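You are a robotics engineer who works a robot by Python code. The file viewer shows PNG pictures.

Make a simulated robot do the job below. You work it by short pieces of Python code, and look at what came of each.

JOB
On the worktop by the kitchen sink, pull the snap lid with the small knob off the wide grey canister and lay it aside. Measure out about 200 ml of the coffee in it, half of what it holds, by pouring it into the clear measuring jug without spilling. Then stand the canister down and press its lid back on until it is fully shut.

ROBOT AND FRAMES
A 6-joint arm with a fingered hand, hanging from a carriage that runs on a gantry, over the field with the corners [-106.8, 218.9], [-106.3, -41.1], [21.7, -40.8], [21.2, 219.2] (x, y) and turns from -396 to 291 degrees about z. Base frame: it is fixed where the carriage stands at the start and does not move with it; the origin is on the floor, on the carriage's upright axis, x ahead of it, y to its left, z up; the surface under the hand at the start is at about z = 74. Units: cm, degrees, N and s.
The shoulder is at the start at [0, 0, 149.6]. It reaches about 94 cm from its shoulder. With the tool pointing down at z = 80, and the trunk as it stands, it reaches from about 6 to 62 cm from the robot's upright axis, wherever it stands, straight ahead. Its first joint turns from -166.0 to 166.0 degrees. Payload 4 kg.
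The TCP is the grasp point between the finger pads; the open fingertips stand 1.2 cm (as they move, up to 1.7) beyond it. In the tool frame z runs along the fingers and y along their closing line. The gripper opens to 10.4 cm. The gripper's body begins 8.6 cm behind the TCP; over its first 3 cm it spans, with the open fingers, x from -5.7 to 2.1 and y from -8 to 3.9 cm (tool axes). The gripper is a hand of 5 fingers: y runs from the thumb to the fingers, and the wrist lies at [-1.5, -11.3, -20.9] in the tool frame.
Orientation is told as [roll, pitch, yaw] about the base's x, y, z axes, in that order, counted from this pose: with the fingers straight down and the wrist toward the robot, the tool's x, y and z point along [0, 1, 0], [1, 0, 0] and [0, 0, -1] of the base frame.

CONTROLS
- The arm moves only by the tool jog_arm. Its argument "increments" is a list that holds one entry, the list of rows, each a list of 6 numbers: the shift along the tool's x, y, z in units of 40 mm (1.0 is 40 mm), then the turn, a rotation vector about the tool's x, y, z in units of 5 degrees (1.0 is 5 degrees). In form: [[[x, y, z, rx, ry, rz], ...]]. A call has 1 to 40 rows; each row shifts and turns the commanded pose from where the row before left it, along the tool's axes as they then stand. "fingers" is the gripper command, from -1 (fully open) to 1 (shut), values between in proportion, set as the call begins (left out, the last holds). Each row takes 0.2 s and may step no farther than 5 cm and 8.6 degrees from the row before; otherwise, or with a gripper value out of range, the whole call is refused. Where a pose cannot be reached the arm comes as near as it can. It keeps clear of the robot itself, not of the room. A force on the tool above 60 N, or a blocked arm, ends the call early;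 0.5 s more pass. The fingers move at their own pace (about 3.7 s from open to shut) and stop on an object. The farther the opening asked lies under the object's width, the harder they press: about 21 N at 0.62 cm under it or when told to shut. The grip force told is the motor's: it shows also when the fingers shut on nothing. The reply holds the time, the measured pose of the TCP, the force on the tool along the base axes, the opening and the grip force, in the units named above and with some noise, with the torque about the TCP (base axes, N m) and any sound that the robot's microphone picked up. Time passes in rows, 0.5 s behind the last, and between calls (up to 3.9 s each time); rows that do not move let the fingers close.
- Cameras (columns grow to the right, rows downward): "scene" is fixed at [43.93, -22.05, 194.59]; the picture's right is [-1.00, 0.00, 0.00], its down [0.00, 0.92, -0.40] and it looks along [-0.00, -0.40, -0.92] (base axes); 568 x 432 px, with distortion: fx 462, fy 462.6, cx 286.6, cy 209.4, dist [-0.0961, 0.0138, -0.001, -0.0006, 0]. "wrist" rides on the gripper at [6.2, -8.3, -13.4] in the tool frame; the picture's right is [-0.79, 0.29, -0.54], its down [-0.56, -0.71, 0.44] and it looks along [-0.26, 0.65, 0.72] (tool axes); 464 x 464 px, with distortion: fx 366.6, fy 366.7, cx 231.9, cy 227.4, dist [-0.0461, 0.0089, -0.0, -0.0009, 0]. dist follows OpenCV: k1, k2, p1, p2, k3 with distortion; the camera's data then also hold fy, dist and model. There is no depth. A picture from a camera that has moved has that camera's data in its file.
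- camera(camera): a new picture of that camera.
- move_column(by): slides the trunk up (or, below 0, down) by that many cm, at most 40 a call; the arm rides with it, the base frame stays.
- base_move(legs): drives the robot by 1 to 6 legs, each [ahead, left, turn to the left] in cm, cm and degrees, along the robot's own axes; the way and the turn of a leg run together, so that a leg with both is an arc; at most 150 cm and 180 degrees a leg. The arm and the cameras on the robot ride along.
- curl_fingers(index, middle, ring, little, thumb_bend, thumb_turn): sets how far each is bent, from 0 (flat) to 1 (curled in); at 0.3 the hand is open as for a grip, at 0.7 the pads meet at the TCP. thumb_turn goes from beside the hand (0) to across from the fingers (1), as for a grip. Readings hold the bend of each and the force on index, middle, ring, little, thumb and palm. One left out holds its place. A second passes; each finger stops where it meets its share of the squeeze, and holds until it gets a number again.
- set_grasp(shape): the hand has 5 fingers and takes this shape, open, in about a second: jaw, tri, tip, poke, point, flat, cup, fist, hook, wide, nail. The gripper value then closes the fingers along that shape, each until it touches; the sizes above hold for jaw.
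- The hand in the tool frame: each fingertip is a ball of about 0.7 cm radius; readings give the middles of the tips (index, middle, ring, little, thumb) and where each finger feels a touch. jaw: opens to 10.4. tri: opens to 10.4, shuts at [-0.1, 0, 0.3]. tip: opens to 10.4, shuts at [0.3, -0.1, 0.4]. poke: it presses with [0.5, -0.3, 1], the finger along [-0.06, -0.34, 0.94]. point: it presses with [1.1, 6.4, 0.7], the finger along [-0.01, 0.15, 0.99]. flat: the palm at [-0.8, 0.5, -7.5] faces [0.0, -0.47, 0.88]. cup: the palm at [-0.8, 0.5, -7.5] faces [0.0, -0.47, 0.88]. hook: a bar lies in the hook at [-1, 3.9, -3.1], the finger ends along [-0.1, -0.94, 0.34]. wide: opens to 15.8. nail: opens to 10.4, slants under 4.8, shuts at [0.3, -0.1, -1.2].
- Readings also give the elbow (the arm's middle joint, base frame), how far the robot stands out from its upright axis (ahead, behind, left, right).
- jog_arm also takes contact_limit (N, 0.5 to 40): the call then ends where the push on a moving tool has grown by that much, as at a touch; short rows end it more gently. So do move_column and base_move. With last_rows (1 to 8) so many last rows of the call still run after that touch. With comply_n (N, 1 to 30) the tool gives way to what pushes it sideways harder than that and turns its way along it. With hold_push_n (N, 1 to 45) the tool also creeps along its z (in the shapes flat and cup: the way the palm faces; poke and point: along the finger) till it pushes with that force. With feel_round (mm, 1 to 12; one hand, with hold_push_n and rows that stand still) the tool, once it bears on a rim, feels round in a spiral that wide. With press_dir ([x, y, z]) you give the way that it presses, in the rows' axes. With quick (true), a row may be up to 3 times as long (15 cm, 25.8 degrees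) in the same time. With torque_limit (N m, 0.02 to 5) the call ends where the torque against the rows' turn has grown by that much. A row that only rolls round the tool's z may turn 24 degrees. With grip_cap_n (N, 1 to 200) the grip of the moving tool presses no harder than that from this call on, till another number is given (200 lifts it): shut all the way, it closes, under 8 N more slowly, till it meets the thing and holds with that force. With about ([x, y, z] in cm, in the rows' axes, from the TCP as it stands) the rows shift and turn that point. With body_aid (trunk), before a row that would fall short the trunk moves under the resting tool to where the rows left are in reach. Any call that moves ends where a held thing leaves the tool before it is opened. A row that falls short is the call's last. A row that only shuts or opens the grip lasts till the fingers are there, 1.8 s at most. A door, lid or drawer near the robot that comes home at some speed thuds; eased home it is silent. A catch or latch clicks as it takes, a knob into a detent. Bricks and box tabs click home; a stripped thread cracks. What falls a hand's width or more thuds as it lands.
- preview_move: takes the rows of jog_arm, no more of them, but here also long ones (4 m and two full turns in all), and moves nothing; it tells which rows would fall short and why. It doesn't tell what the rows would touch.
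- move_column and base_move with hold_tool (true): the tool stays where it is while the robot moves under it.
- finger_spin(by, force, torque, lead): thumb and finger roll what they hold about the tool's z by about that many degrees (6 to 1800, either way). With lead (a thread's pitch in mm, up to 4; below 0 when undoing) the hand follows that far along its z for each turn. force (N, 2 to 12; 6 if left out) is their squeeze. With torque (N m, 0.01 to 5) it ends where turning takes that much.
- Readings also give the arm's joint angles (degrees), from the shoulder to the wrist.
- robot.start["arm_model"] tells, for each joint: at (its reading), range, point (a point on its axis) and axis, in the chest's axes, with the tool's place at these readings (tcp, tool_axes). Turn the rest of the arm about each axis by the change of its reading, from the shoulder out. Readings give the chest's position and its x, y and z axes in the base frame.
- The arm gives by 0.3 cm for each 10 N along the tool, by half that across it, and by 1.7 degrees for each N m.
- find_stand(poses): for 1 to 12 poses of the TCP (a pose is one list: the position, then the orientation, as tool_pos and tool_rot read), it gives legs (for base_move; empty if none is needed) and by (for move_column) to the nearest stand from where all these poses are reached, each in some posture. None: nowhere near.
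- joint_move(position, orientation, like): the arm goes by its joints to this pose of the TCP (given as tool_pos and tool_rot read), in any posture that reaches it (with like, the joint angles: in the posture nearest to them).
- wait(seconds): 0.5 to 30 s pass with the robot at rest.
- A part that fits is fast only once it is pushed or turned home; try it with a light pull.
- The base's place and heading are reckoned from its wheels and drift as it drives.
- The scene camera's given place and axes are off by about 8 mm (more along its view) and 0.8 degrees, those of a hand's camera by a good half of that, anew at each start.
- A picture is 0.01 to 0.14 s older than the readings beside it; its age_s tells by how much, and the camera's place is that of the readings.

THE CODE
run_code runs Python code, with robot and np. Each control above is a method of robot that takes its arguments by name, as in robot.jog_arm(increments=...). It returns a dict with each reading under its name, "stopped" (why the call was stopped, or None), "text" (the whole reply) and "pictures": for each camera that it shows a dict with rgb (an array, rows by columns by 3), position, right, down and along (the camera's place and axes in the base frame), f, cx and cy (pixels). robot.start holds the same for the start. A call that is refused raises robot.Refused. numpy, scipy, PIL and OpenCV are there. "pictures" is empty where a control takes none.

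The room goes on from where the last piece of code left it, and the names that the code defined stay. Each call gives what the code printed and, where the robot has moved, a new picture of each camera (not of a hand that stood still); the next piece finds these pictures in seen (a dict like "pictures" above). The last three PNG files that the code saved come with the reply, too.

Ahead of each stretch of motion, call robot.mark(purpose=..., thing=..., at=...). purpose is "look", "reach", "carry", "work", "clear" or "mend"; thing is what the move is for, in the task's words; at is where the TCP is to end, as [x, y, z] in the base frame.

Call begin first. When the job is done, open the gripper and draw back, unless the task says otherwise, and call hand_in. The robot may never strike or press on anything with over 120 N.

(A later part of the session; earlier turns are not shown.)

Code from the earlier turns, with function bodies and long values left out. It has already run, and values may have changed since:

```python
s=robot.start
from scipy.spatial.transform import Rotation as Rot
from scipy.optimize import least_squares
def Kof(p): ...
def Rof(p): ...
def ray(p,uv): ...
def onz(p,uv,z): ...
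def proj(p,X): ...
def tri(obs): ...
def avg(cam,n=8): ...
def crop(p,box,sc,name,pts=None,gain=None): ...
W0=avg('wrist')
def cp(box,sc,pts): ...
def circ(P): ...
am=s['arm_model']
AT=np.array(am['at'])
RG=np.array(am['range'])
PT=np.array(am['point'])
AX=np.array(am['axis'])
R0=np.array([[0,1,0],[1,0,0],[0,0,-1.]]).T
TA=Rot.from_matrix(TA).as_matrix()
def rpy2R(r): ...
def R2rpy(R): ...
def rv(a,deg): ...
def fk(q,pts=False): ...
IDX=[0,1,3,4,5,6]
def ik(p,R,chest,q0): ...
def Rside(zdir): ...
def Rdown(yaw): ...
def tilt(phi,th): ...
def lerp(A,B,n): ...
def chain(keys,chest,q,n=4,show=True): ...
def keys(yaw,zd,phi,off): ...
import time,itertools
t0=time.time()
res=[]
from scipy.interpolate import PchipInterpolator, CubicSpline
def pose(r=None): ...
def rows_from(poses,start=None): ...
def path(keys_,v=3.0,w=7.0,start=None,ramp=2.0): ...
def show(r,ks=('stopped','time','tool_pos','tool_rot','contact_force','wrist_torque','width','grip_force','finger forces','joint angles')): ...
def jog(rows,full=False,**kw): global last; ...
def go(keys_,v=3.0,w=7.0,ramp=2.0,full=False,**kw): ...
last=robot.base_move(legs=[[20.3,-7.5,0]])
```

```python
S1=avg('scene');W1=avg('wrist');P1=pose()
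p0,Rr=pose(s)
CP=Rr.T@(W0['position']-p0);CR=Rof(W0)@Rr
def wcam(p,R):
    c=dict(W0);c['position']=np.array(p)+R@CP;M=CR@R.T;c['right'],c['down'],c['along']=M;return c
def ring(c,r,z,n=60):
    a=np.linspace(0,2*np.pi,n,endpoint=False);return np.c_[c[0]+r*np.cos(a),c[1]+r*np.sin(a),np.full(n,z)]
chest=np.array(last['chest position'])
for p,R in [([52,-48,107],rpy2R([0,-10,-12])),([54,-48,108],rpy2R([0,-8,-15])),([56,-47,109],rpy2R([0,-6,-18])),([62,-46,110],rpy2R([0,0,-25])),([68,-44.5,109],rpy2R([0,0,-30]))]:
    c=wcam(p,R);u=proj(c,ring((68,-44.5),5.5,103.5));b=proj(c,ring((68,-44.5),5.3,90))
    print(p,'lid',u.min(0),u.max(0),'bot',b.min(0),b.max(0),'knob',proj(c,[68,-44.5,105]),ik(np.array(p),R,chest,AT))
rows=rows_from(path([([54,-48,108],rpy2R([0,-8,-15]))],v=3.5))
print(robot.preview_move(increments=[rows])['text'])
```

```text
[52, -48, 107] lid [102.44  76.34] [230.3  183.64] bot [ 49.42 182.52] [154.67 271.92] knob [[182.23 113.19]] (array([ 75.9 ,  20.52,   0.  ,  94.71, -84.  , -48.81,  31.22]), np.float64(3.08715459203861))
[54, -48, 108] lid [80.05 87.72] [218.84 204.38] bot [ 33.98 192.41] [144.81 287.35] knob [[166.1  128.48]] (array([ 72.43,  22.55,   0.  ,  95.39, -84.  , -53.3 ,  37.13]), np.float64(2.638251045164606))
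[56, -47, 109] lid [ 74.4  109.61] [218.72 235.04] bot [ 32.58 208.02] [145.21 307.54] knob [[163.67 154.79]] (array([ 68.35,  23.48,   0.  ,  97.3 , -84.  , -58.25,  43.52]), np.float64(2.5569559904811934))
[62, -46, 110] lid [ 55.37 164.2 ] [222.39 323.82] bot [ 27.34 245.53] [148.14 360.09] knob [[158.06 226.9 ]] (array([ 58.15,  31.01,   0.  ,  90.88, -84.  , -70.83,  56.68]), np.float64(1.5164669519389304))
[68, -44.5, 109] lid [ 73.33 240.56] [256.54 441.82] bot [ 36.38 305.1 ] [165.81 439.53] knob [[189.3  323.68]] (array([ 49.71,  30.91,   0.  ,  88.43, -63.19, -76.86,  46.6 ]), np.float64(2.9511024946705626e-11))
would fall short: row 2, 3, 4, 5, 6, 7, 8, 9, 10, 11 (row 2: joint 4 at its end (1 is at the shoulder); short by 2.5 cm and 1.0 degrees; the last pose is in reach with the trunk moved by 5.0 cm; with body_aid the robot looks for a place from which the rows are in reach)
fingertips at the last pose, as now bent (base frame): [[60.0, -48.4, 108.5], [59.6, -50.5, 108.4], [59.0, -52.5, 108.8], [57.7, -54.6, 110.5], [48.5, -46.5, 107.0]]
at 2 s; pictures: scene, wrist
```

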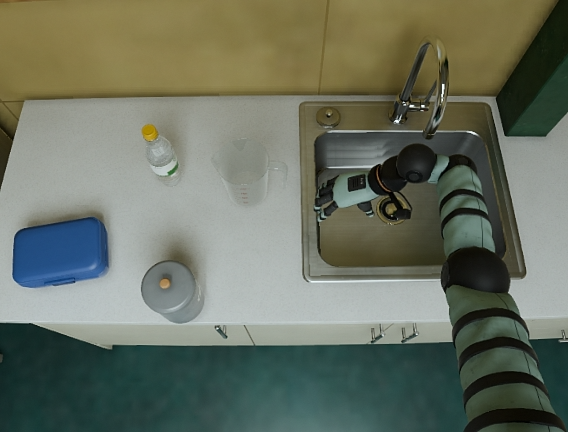

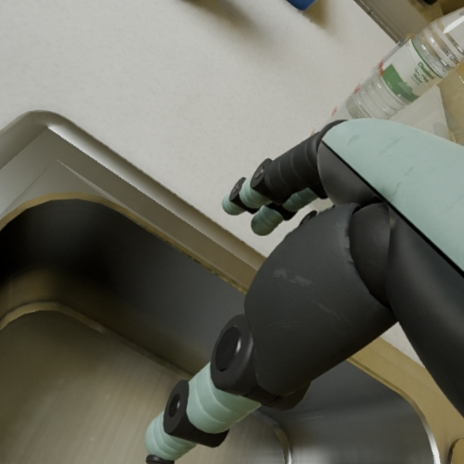

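```python
def check(poses,q=None,verbose=False):
    q=np.array(last['joint angles']) if q is None else q;worst=0;marg=999;ch=np.array(last['chest position']);dq=0
    for p,R in poses:
        q0=q;q,e=ik(np.array(p),R,ch,q);worst=max(worst,e);marg=min(marg,np.min(np.minimum(q-RG[:,0],RG[:,1]-q)[IDX]));dq=max(dq,np.abs(q-q0).max())
        if verbose: print(p,R2rpy(R),q,round(e,2))
    return round(worst,2),round(marg,1),round(dq,1),q
for p,rp in [([56,-44,108],[10,-10,-32]),([57,-43,108],[8,-10,-35]),([58,-44,109],[10,-8,-35]),([56,-45,107],[15,-12,-35])]:
    R=rpy2R(rp);c=wcam(p,R);u=proj(c,ring((68,-44.5),5.5,103.5));b=proj(c,ring((68,-44.5),5.3,90))
    print(p,rp,'lid',u.min(0),u.max(0),'bot',b.min(0),b.max(0),'knob',proj(c,[68,-44.5,105]))
    ps=path([([36,-57,101],rpy2R([5,-4,-20])),(p,R)],v=3.5)
    print(check(ps)); print(robot.preview_move(increments=[rows_from(ps)])['text'])
for yaw in(-30,-35,-40,-45):
    print(yaw,chain([([68,-44.5,109],Rdown(yaw)),([68,-44.5,104],Rdown(yaw)),([66,-46,109],Rdown(yaw)),([54,-53,107],Rdown(yaw)),([50,-56,93],Rdown(yaw))],chest,AT,show=False))
```

```text
[56, -44, 108] [10, -10, -32] lid [ 83.64 138.45] [231.37 248.24] bot [ 58.28 243.82] [170.65 339.31] knob [[170.3  172.59]]
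(np.float64(3.49), np.float64(0.0), np.float64(15.1), array([ 69.81,  17.18,   0.  , 105.83, -84.  , -55.98,  59.33]))
would fall short: row 2, 3, 4, 5, 6, 7, 8, 9, 10, 11, 12, 13 (row 2: joint 4 at its end (1 is at the shoulder); short by 1.5 cm and 5.0 degrees; the last pose is in reach with the trunk moved by 5.0 cm; with body_aid the robot looks for a place from which the rows are in reach)
fingertips at the last pose, as now bent (base frame): [[61.6, -46.1, 108.9], [60.6, -47.9, 108.5], [59.5, -49.7, 108.5], [57.5, -51.7, 109.8], [51.2, -40.9, 106.8]]
[57, -43, 108] [8, -10, -35] lid [ 88.82 142.59] [236.89 258.54] bot [ 56.86 246.66] [170.18 345.53] knob [[177.13 179.94]]
(np.float64(3.37), np.float64(0.0), np.float64(16.5), array([ 66.34,  15.46,   0.  , 109.42, -80.64, -61.25,  60.55]))
would fall short: row 2, 3, 4, 5, 6, 7, 8, 9, 10, 11, 12, 13 (row 2: joint 4 at its end (1 is at the shoulder); short by 1.6 cm and 5.0 degrees; another posture of the arm reaches the last pose; with body_aid the robot looks for a place from which the rows are in reach)
fingertips at the last pose, as now bent (base frame): [[62.4, -45.4, 108.9], [61.4, -47.2, 108.5], [60.2, -48.9, 108.6], [58.1, -50.7, 110.0], [52.4, -39.7, 106.8]]
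[58, -44, 109] [10, -8, -35] lid [ 75.34 158.01] [229.4  279.62] bot [ 55.08 257.97] [169.51 359.25] knob [[165.46 197.86]]
(np.float64(3.47), np.float64(0.0), np.float64(16.4), array([ 65.87,  19.79,   0.  , 105.18, -84.  , -61.09,  65.32]))
would fall short: row 2, 3, 4, 5, 6, 7, 8, 9, 10, 11, 12, 13 (row 2: joint 4 at its end (1 is at the shoulder); short by 1.6 cm and 5.0 degrees; the last pose is in reach with the trunk moved by 5.0 cm; with body_aid the robot looks for a place from which the rows are in reach)
fingertips at the last pose, as now bent (base frame): [[63.5, -46.4, 109.7], [62.4, -48.2, 109.2], [61.2, -49.9, 109.3], [59.2, -51.8, 110.6], [53.4, -40.6, 108.0]]
[56, -45, 107] [15, -12, -35] lid [ 63.33 142.32] [221.15 246.34] bot [ 52.08 255.8 ] [169.9  351.94] knob [[153.24 171.06]]
(np.float64(3.46), np.float64(0.0), np.float64(16.1), array([ 72.31,  16.42,   0.  , 102.58, -80.25, -51.14,  56.97]))
would fall short: row 2, 3, 4, 5, 6, 7, 8, 9, 10, 11, 12 (row 2: joint 4 at its end (1 is at the shoulder); short by 1.7 cm and 5.0 degrees; another posture of the arm reaches the last pose; with body_aid the robot looks for a place from which the rows are in reach)
fingertips at the last pose, as now bent (base frame): [[61.4, -47.3, 108.2], [60.4, -49.1, 107.6], [59.2, -50.9, 107.4], [57.1, -52.8, 108.4], [51.4, -41.7, 105.6]]
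-30 (np.float64(0.24810526448104295), np.float64(1.089929924091848e-09))
-35 (np.float64(5.537280516252869e-09), np.float64(2.116767791107293))
-40 (np.float64(2.9697640095016487e-09), np.float64(6.973076855413581))
-45 (np.float64(9.68035863354637e-10), np.float64(14.099750958587634))
at 2 s; pictures: scene, wrist
```

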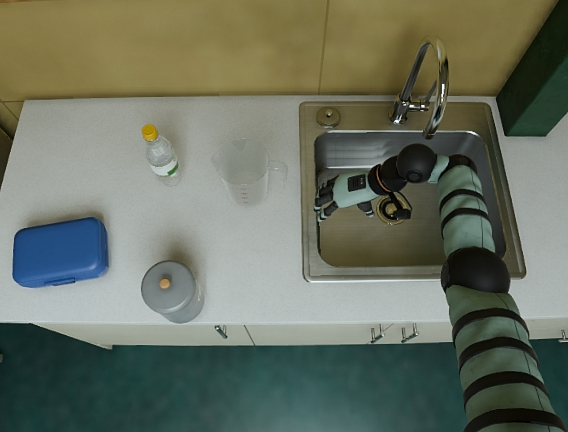

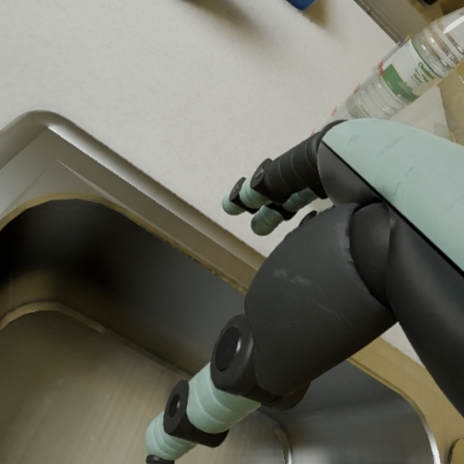

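```python
for p,rp in [([57,-41,108],[8,-8,-45]),([58,-42,108],[10,-10,-45]),([57,-43,108],[14,-10,-45])]:
    R=rpy2R(rp);c=wcam(p,R);u=proj(c,ring((68,-44.5),5.5,103.5));b=proj(c,ring((68,-44.5),5.3,90))
    print(p,rp,'lid',u.min(0),u.max(0),'bot',b.min(0),b.max(0),'knob',proj(c,[68,-44.5,105]))
    for mid in [([36,-60,98.5],rpy2R([0,-5,-25])),([40,-57,99],rpy2R([0,-8,-35]))]:
        ps=path([mid,(p,R)],v=3.5)
        print(check(ps),len(ps)); print(robot.preview_move(increments=[rows_from(ps)])['text'][:150])
```

```text
[57, -41, 108] [8, -8, -45] lid [ 90.95 133.32] [238.39 249.33] bot [ 61.43 236.38] [173.18 333.72] knob [[178.55 171.09]]
(np.float64(0.0), np.float64(0.5), np.float64(11.4), array([ 60.8 ,  10.91,   0.  , 115.73, -70.97, -71.55,  63.26])) 15
every row is in reach
fingertips at the last pose, as now bent (base frame): [[62.0, -44.3, 108.6], [60.7, -45.8, 108.3], [59.1, -47.3, 108.4], [56.9,
(np.float64(0.05), np.float64(0.0), np.float64(12.3), array([ 60.8 ,  10.91,   0.  , 115.73, -70.97, -71.55,  63.26])) 15
would fall short: row 2 (row 2: joint 4 at its end (1 is at the shoulder); short by 0.5 cm and 2.0 degrees; another posture of the arm reaches the las
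[58, -42, 108] [10, -10, -45] lid [ 79.4  151.47] [234.06 270.1 ] bot [ 54.44 256.9 ] [170.8 358.4] knob [[170.41 188.94]]
(np.float64(0.0), np.float64(0.5), np.float64(11.4), array([ 60.78,  10.05,   0.  , 113.93, -62.05, -67.94,  55.01])) 15
every row is in reach
fingertips at the last pose, as now bent (base frame): [[63.0, -45.2, 108.9], [61.6, -46.8, 108.5], [60.1, -48.3, 108.5], [57.8,
(np.float64(0.09), np.float64(0.0), np.float64(12.5), array([ 60.78,  10.05,   0.  , 113.93, -62.05, -67.94,  55.01])) 15
would fall short: row 2, 3 (row 2: joint 4 at its end (1 is at the shoulder); short by 0.5 cm and 3.0 degrees; another posture of the arm reaches the 
[57, -43, 108] [14, -10, -45] lid [ 63.92 151.93] [222.12 263.96] bot [ 53.4  259.75] [170.2  358.56] knob [[154.27 185.21]]
(np.float64(0.0), np.float64(0.5), np.float64(11.8), array([ 65.87,  12.15,   0.  , 111.62, -72.16, -62.5 ,  63.15])) 14
every row is in reach
fingertips at the last pose, as now bent (base frame): [[62.0, -46.2, 109.0], [60.7, -47.8, 108.4], [59.2, -49.3, 108.3], [56.8,
(np.float64(0.11), np.float64(0.0), np.float64(12.3), array([ 65.87,  12.15,   0.  , 111.62, -72.16, -62.5 ,  63.15])) 15
would fall short: row 2, 3, 14 (row 2: joint 4 at its end (1 is at the shoulder); short by 0.5 cm and 2.0 degrees; another posture of the arm reaches
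at 2 s; pictures: scene, wrist
```

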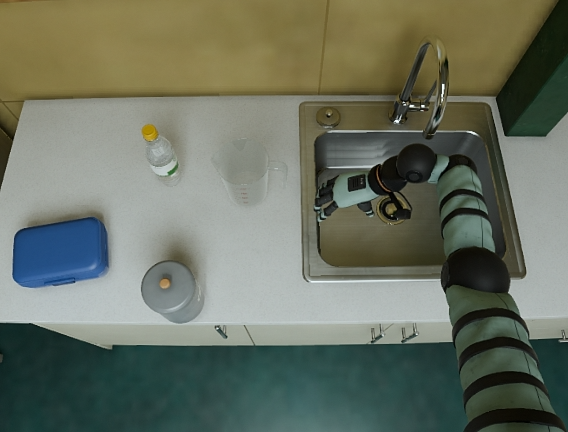

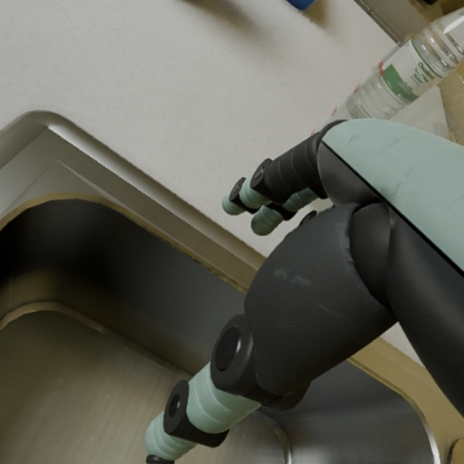

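```python
robot.mark(purpose='reach',thing='knob of the snap lid',at=[68,-44.5,105])
last=robot.set_grasp(shape='tri')
ps=path([([36,-60,98.3],rpy2R([0,-4,-26])),([57.5,-42,108.5],rpy2R([8,-8,-45]))],v=3.5)
print(check(ps))
r=jog(rows_from(ps),full=True,fingers=-0.1)
S2=avg('scene');W2=avg('wrist');P2=pose()
crop(W2,(20,100,300,380),5,'a.png',pts=np.r_[proj(W2,ring((68,-44.5),5.5,103.5)),proj(W2,ring((68,-44.5),5.26,90))])
crop(S2,(100,200,400,432),4,'b.png')
```

```text
(np.float64(0.0), np.float64(0.5), np.float64(11.2), array([ 61.06,  13.05,   0.  , 114.1 , -72.76, -71.56,  64.93]))
time: 6.1
tool_pos: [57.56, -42.1, 108.57]
tool_rot: [7.9, -7.9, -44.9]
contact_force: [0.3, -0.1, -0.2]
wrist_torque: [0.0, 0.03, -0.03]
width: 5.81
grip_force: 0.2
shape: tri
bend: [0.48, 0.48, 0.95, 0.96, 0.47, 1.0]
finger forces: [0.0, 0.0, 0.0, 0.0, 0.0, 0.0]
fingertips: [[0.91, 3.56, 0.33], [-0.99, 3.58, 0.46], [-2.52, -0.68, -5.57], [-4.2, -0.85, -6.25], [-0.04, -3.73, 0.27]]
joint angles: [61.0, 13.3, 0.0, 114.2, -73.5, -71.8, 65.6]
elbow: [26.54, -18.25, 113.83]
joints allow a turn about the tool's z of: [0.0, -10.0]
trunk travel left (down, up): [-52.7, 7.1]
robot x, y, heading: [20.39, -7.4, -0.2]
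stands out: [41.6, 9.6, 9.6, 40.7]
chest position: [20.54, -7.37, 149.74]
chest axes: [[1.0, 0.0, 0.0], [0.0, 1.0, 0.0], [0.0, 0.0, 1.0]]
at 6 s; pictures: scene, wrist, a.png, b.png
```

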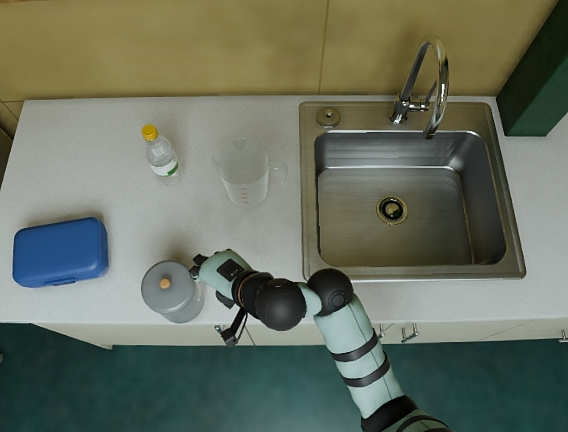

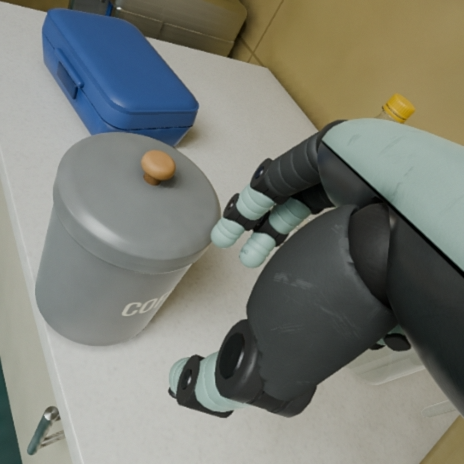

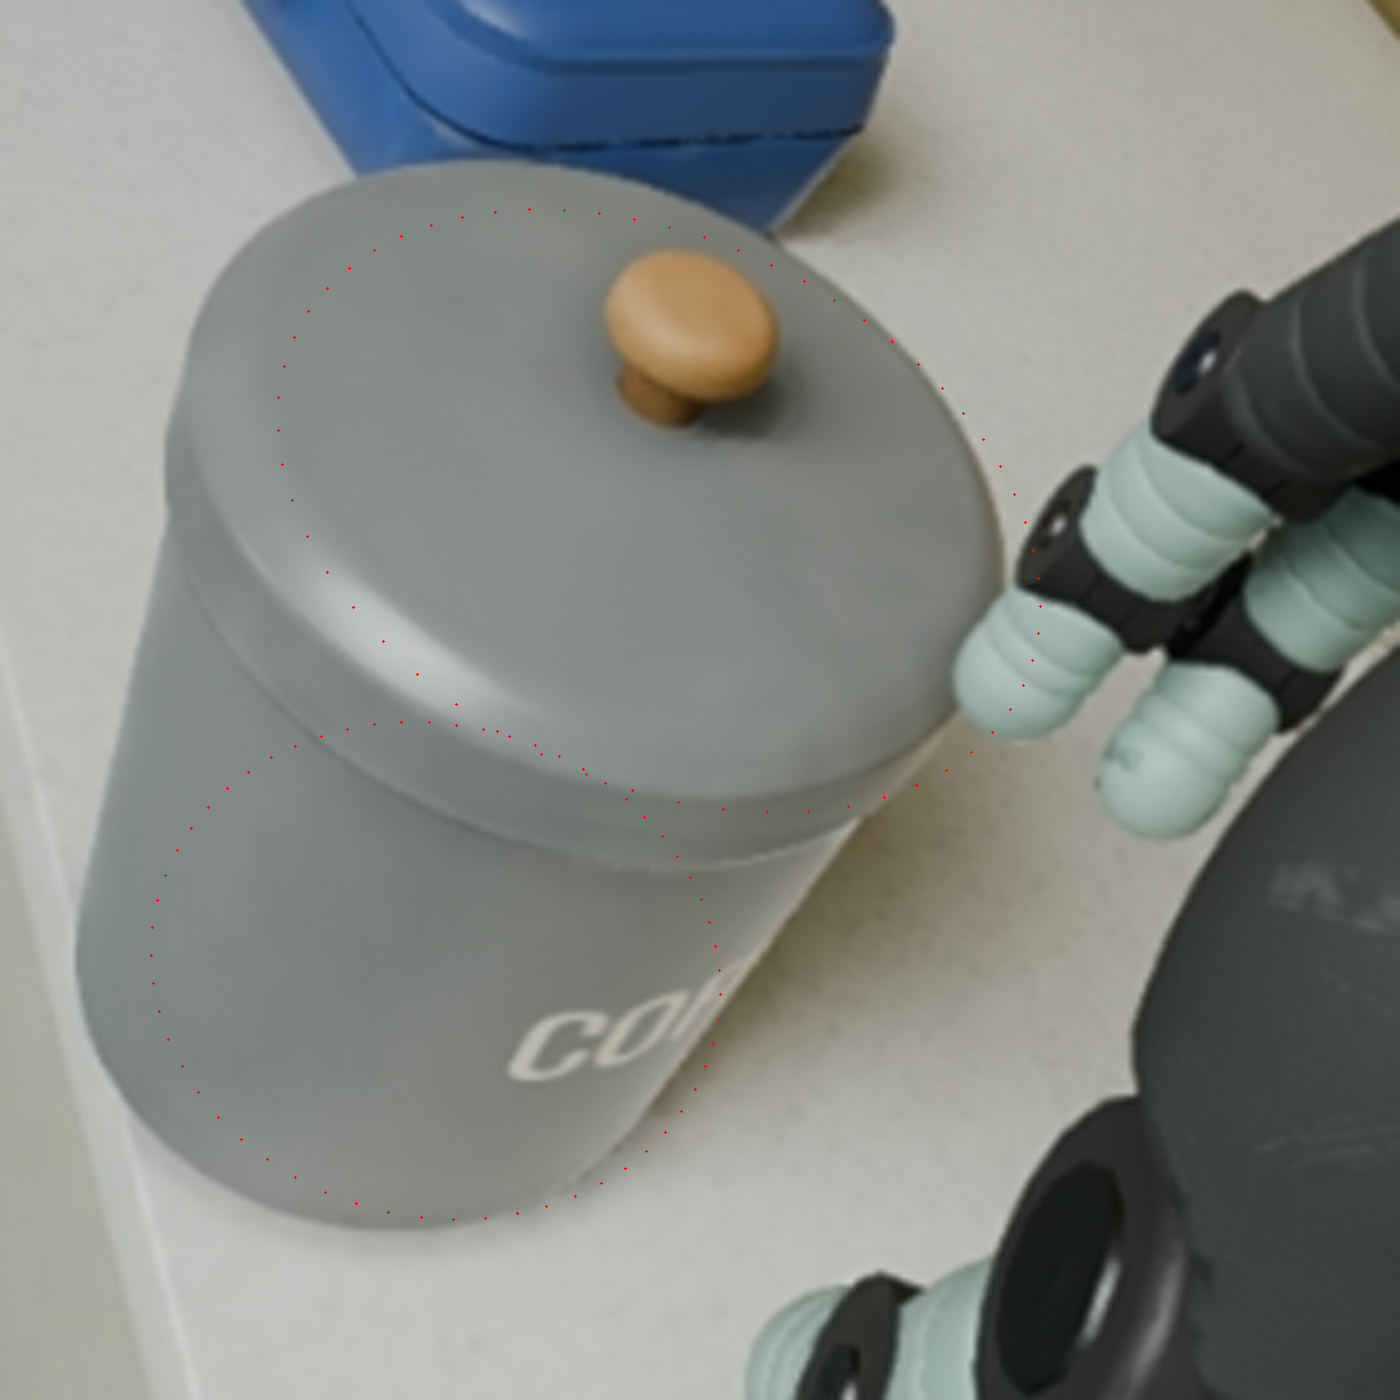

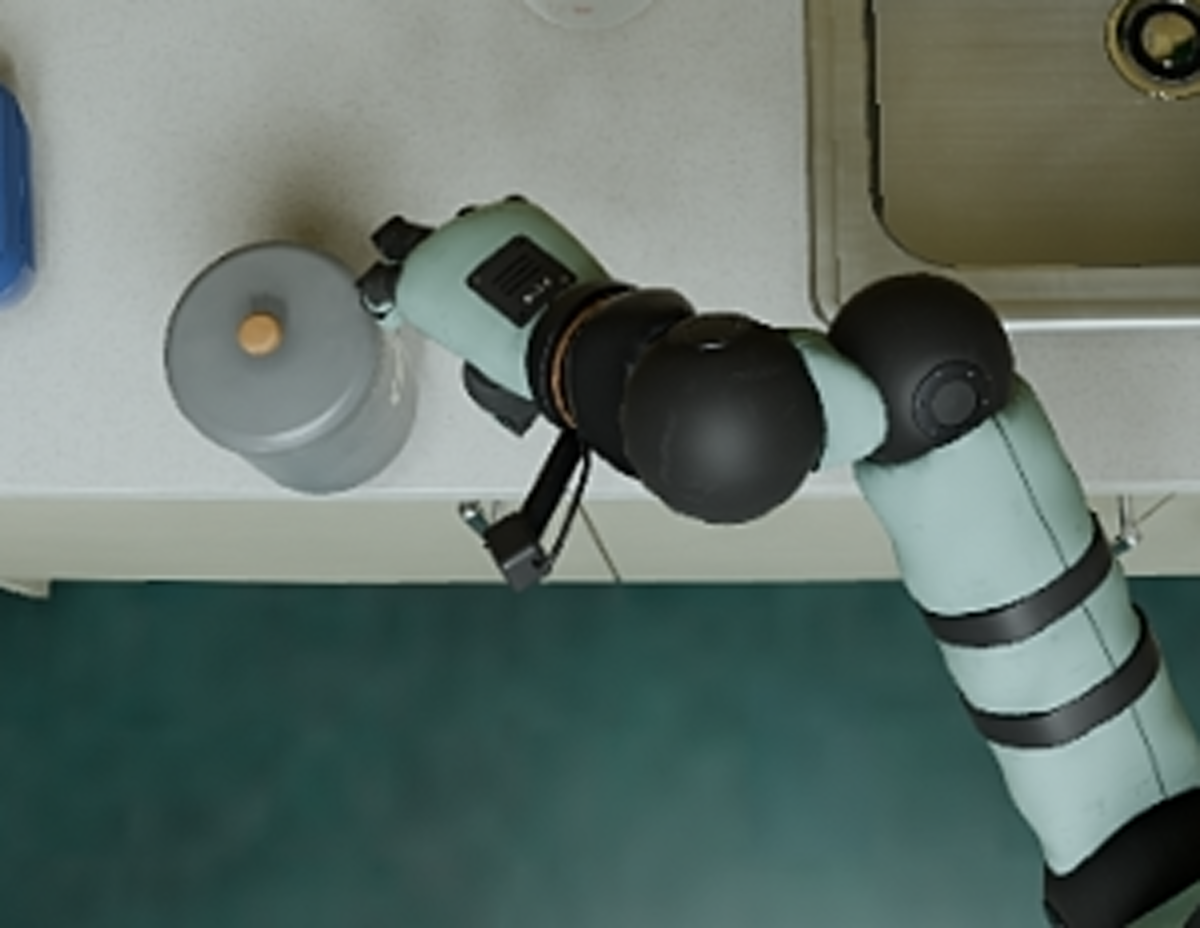

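```python
T2=np.array(last['fingertips']);T0=np.array(s['fingertips'])
def sph(c,X,r,n=24):
    d=X-c['position'];d/=np.linalg.norm(d);a=np.cross(d,[0.3,0.2,1]);a/=np.linalg.norm(a);b=np.cross(d,a)
    t=np.linspace(0,2*np.pi,n,endpoint=False);return proj(c,X+r*(np.outer(np.cos(t),a)+np.outer(np.sin(t),b)))
P0=pose(s)
for W,P,T,nm in((W0,P0,T0,'a.png'),(W2,P2,T2,'b.png')):
    c=wcam(*P);print(c['position']-W['position'],c['along']-W['along'])
    X=P[0]+T@P[1].T
    print(proj(c,X))
    crop(W,(130,170,310,464),5,nm,pts=np.concatenate([sph(c,X[i],0.7) for i in(0,1,4)]))
crop(W2,(0,0,464,464),3,'c.png')
```

```text
[0. 0. 0.] [0. 0. 0.]
[[241.91 204.41]
 [270.64 225.81]
 [302.28 243.11]
 [355.05 258.09]
 [177.   442.56]]
[ 0.06 -0.17  0.08] [ 0.  0. -0.]
[[232.89 236.81]
 [259.94 257.41]
 [367.11 308.17]
 [415.36 330.72]
 [199.14 383.5 ]]
at 6 s; pictures: a.png, b.png, c.png
```

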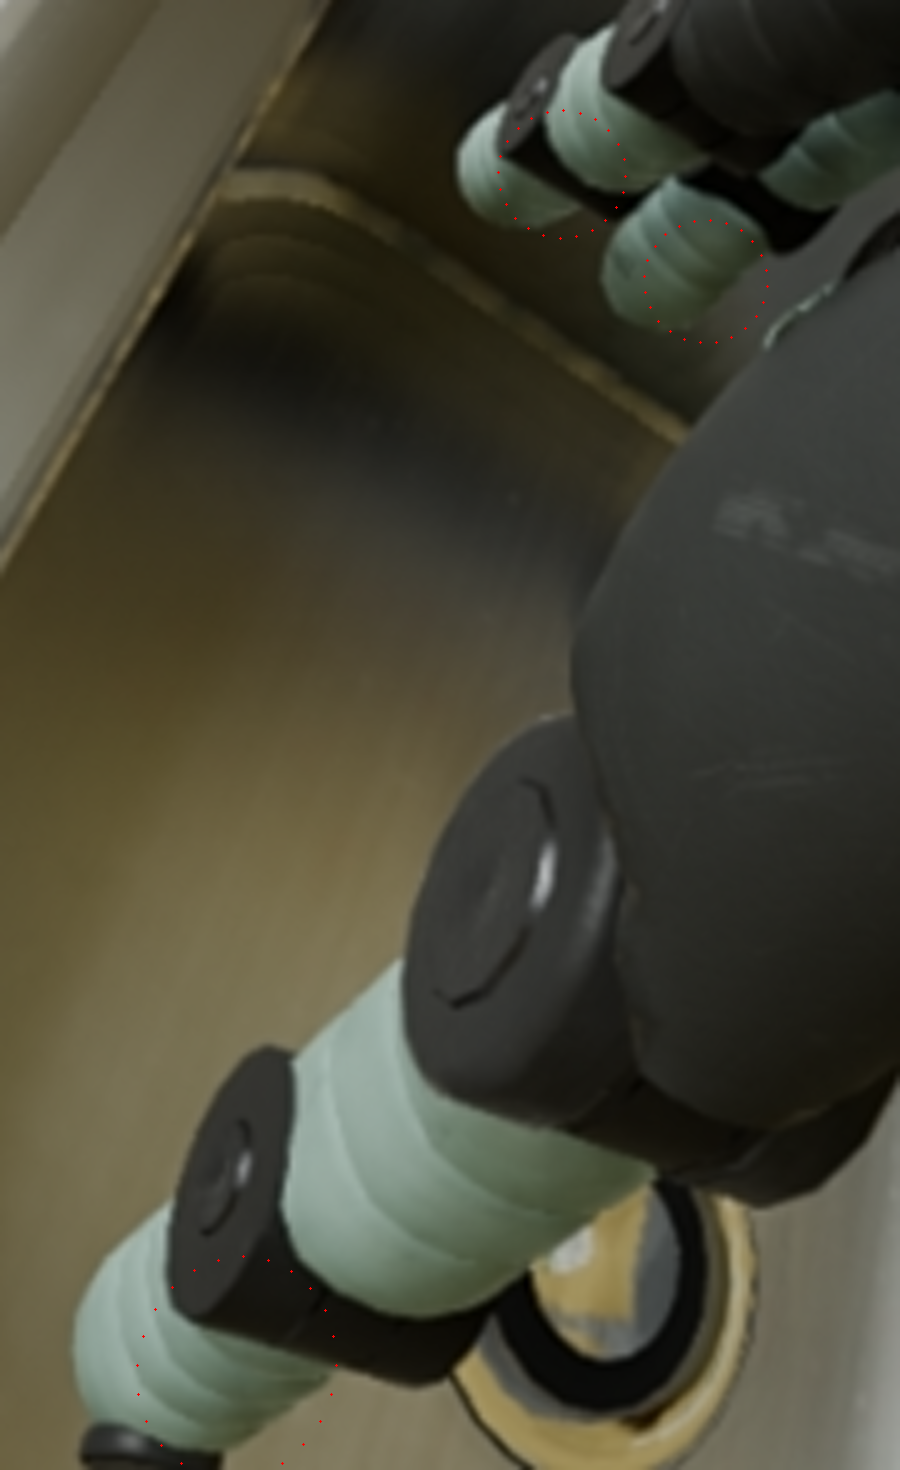

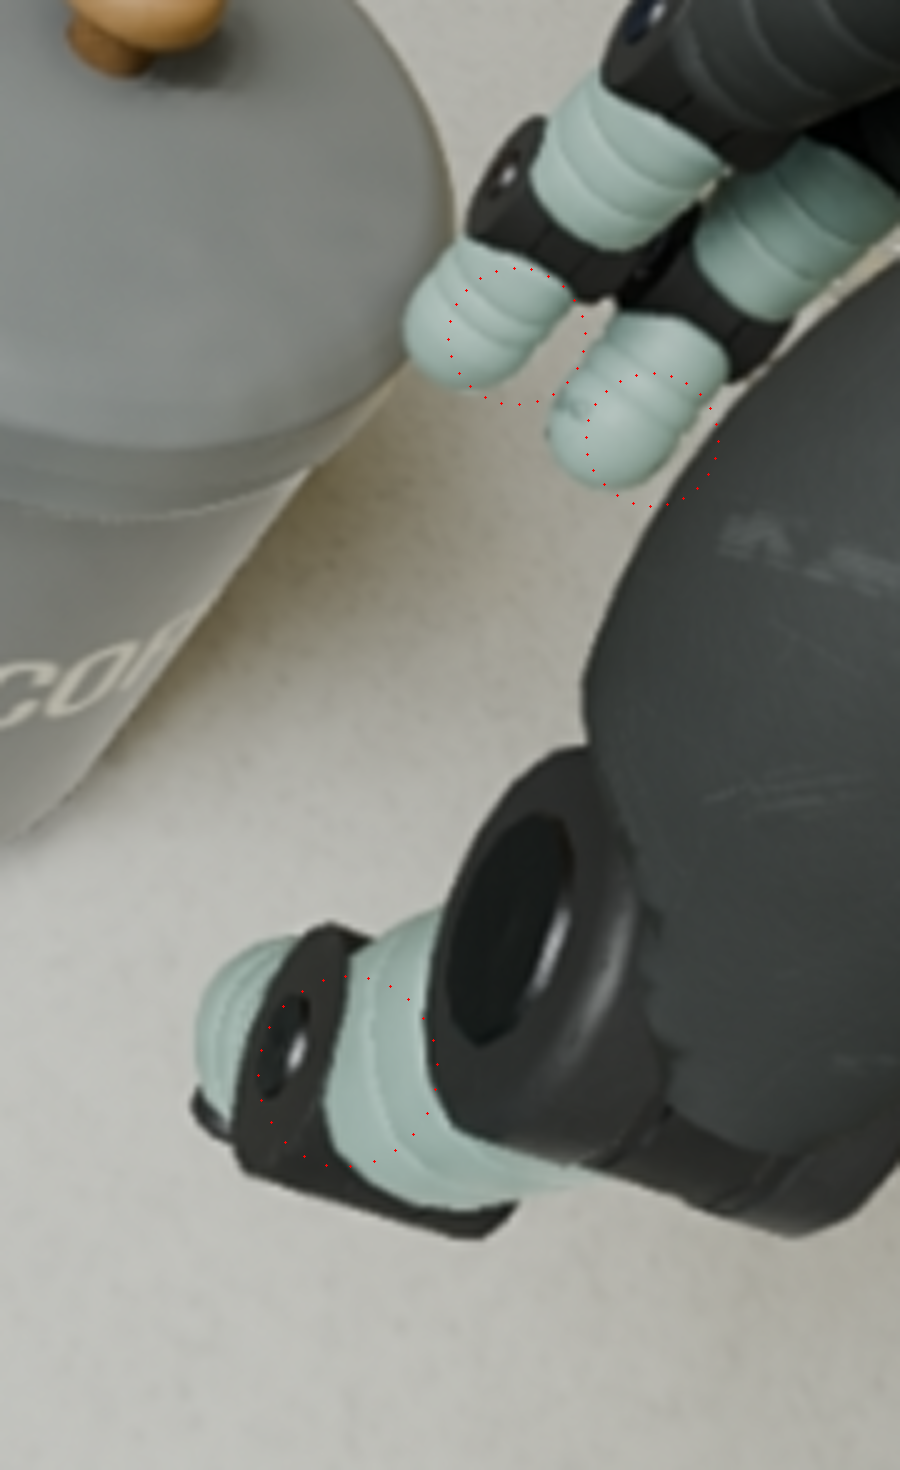

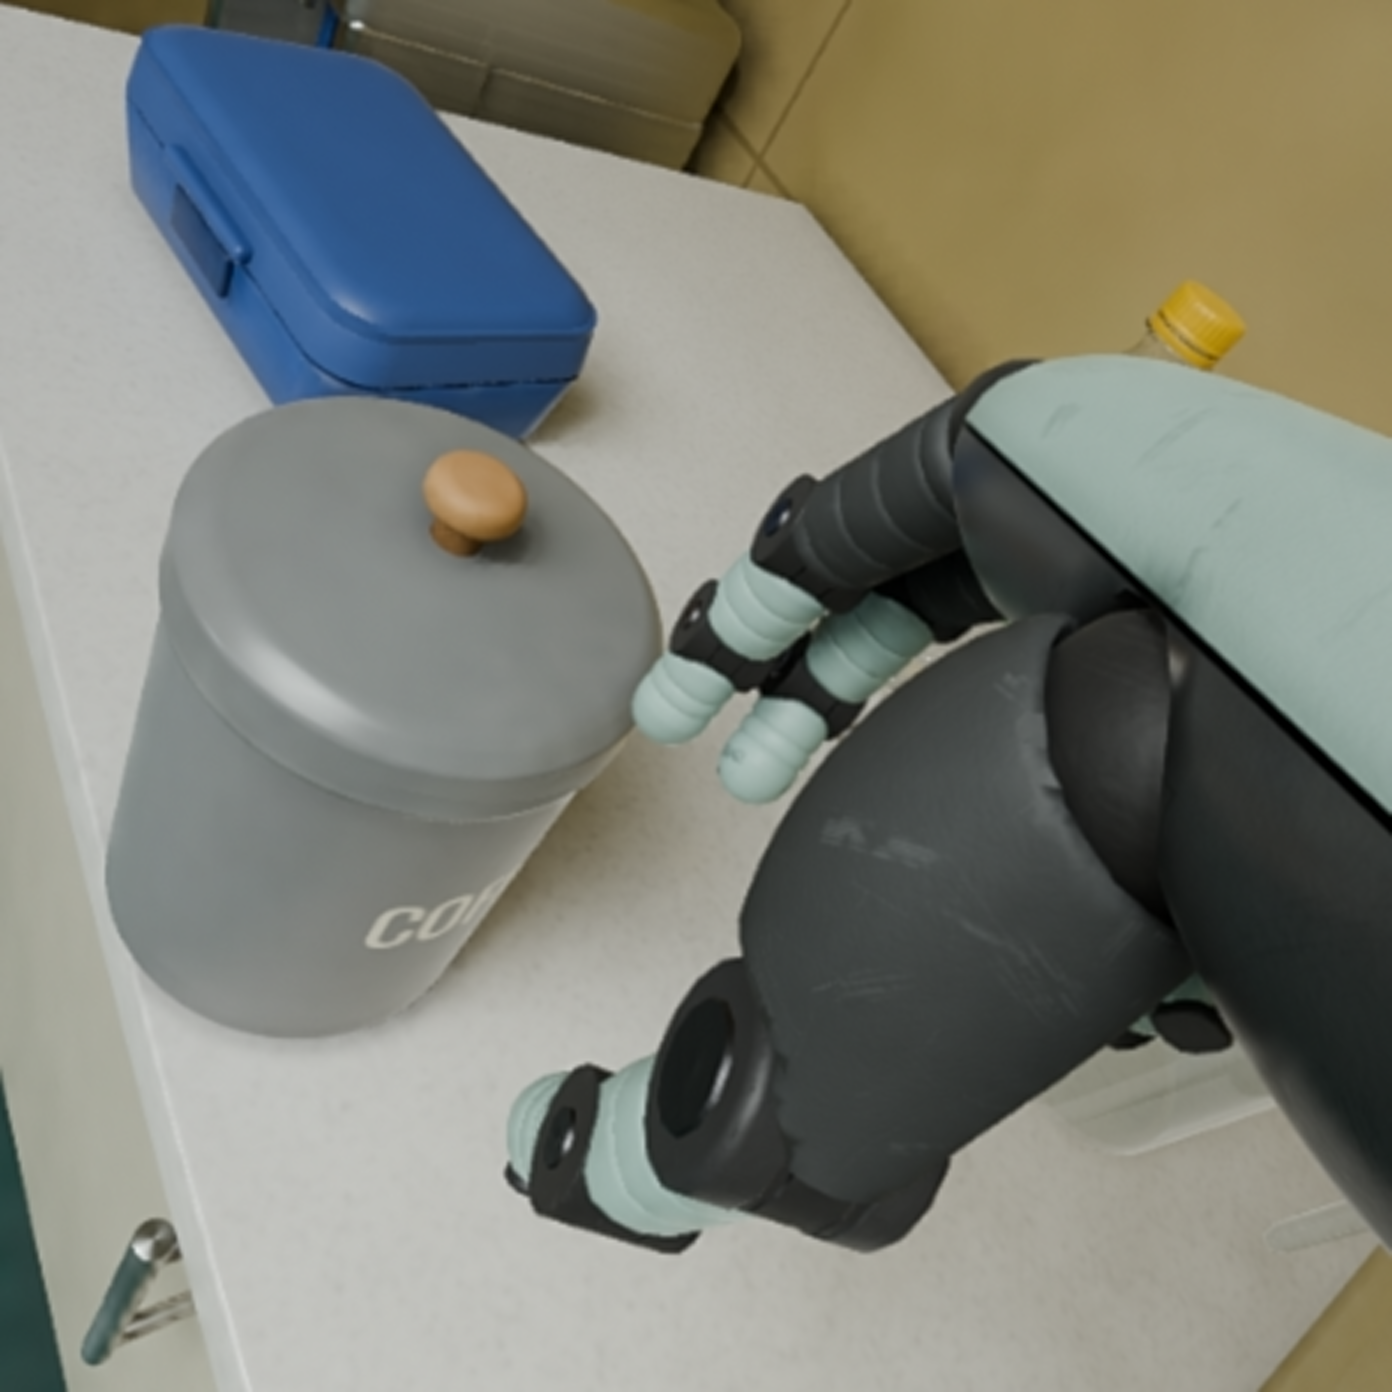

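```python
qq=[robot.camera(camera='wrist') for i in range(4)]
print([q['pictures']['wrist']['position'] for q in qq], qq[0].keys())
for W,P in((W0,P0),(W1,P1),(W2,P2)): print(P[1].T@(W['position']-P[0]), (Rof(W)@P[1]).ravel().round(4).tolist())
crop(W1,(0,0,464,464),3,'a.png')
crop(S2,(0,80,330,360),5,'b.png')
crop(S2,(280,80,568,360),5,'c.png')
```

```text
[array([ 53.25, -31.85, 121.27]), array([ 53.25, -31.85, 121.27]), array([ 53.25, -31.85, 121.27]), array([ 53.25, -31.85, 121.27])] dict_keys(['stopped', 'text', 'taken', 'pictures'])
[  6.03  -8.27 -13.35] [-0.7884, 0.2903, -0.5424, -0.5594, -0.7052, 0.4357, -0.2561, 0.6468, 0.7184]
[  6.2   -8.22 -13.48] [-0.7882, 0.2878, -0.5439, -0.5584, -0.7058, 0.4358, -0.2585, 0.6472, 0.7171]
[  6.1   -8.44 -13.28] [-0.7886, 0.2858, -0.5446, -0.5573, -0.7061, 0.4366, -0.2597, 0.6478, 0.7162]
at 6 s; pictures: a.png, b.png, c.png
```

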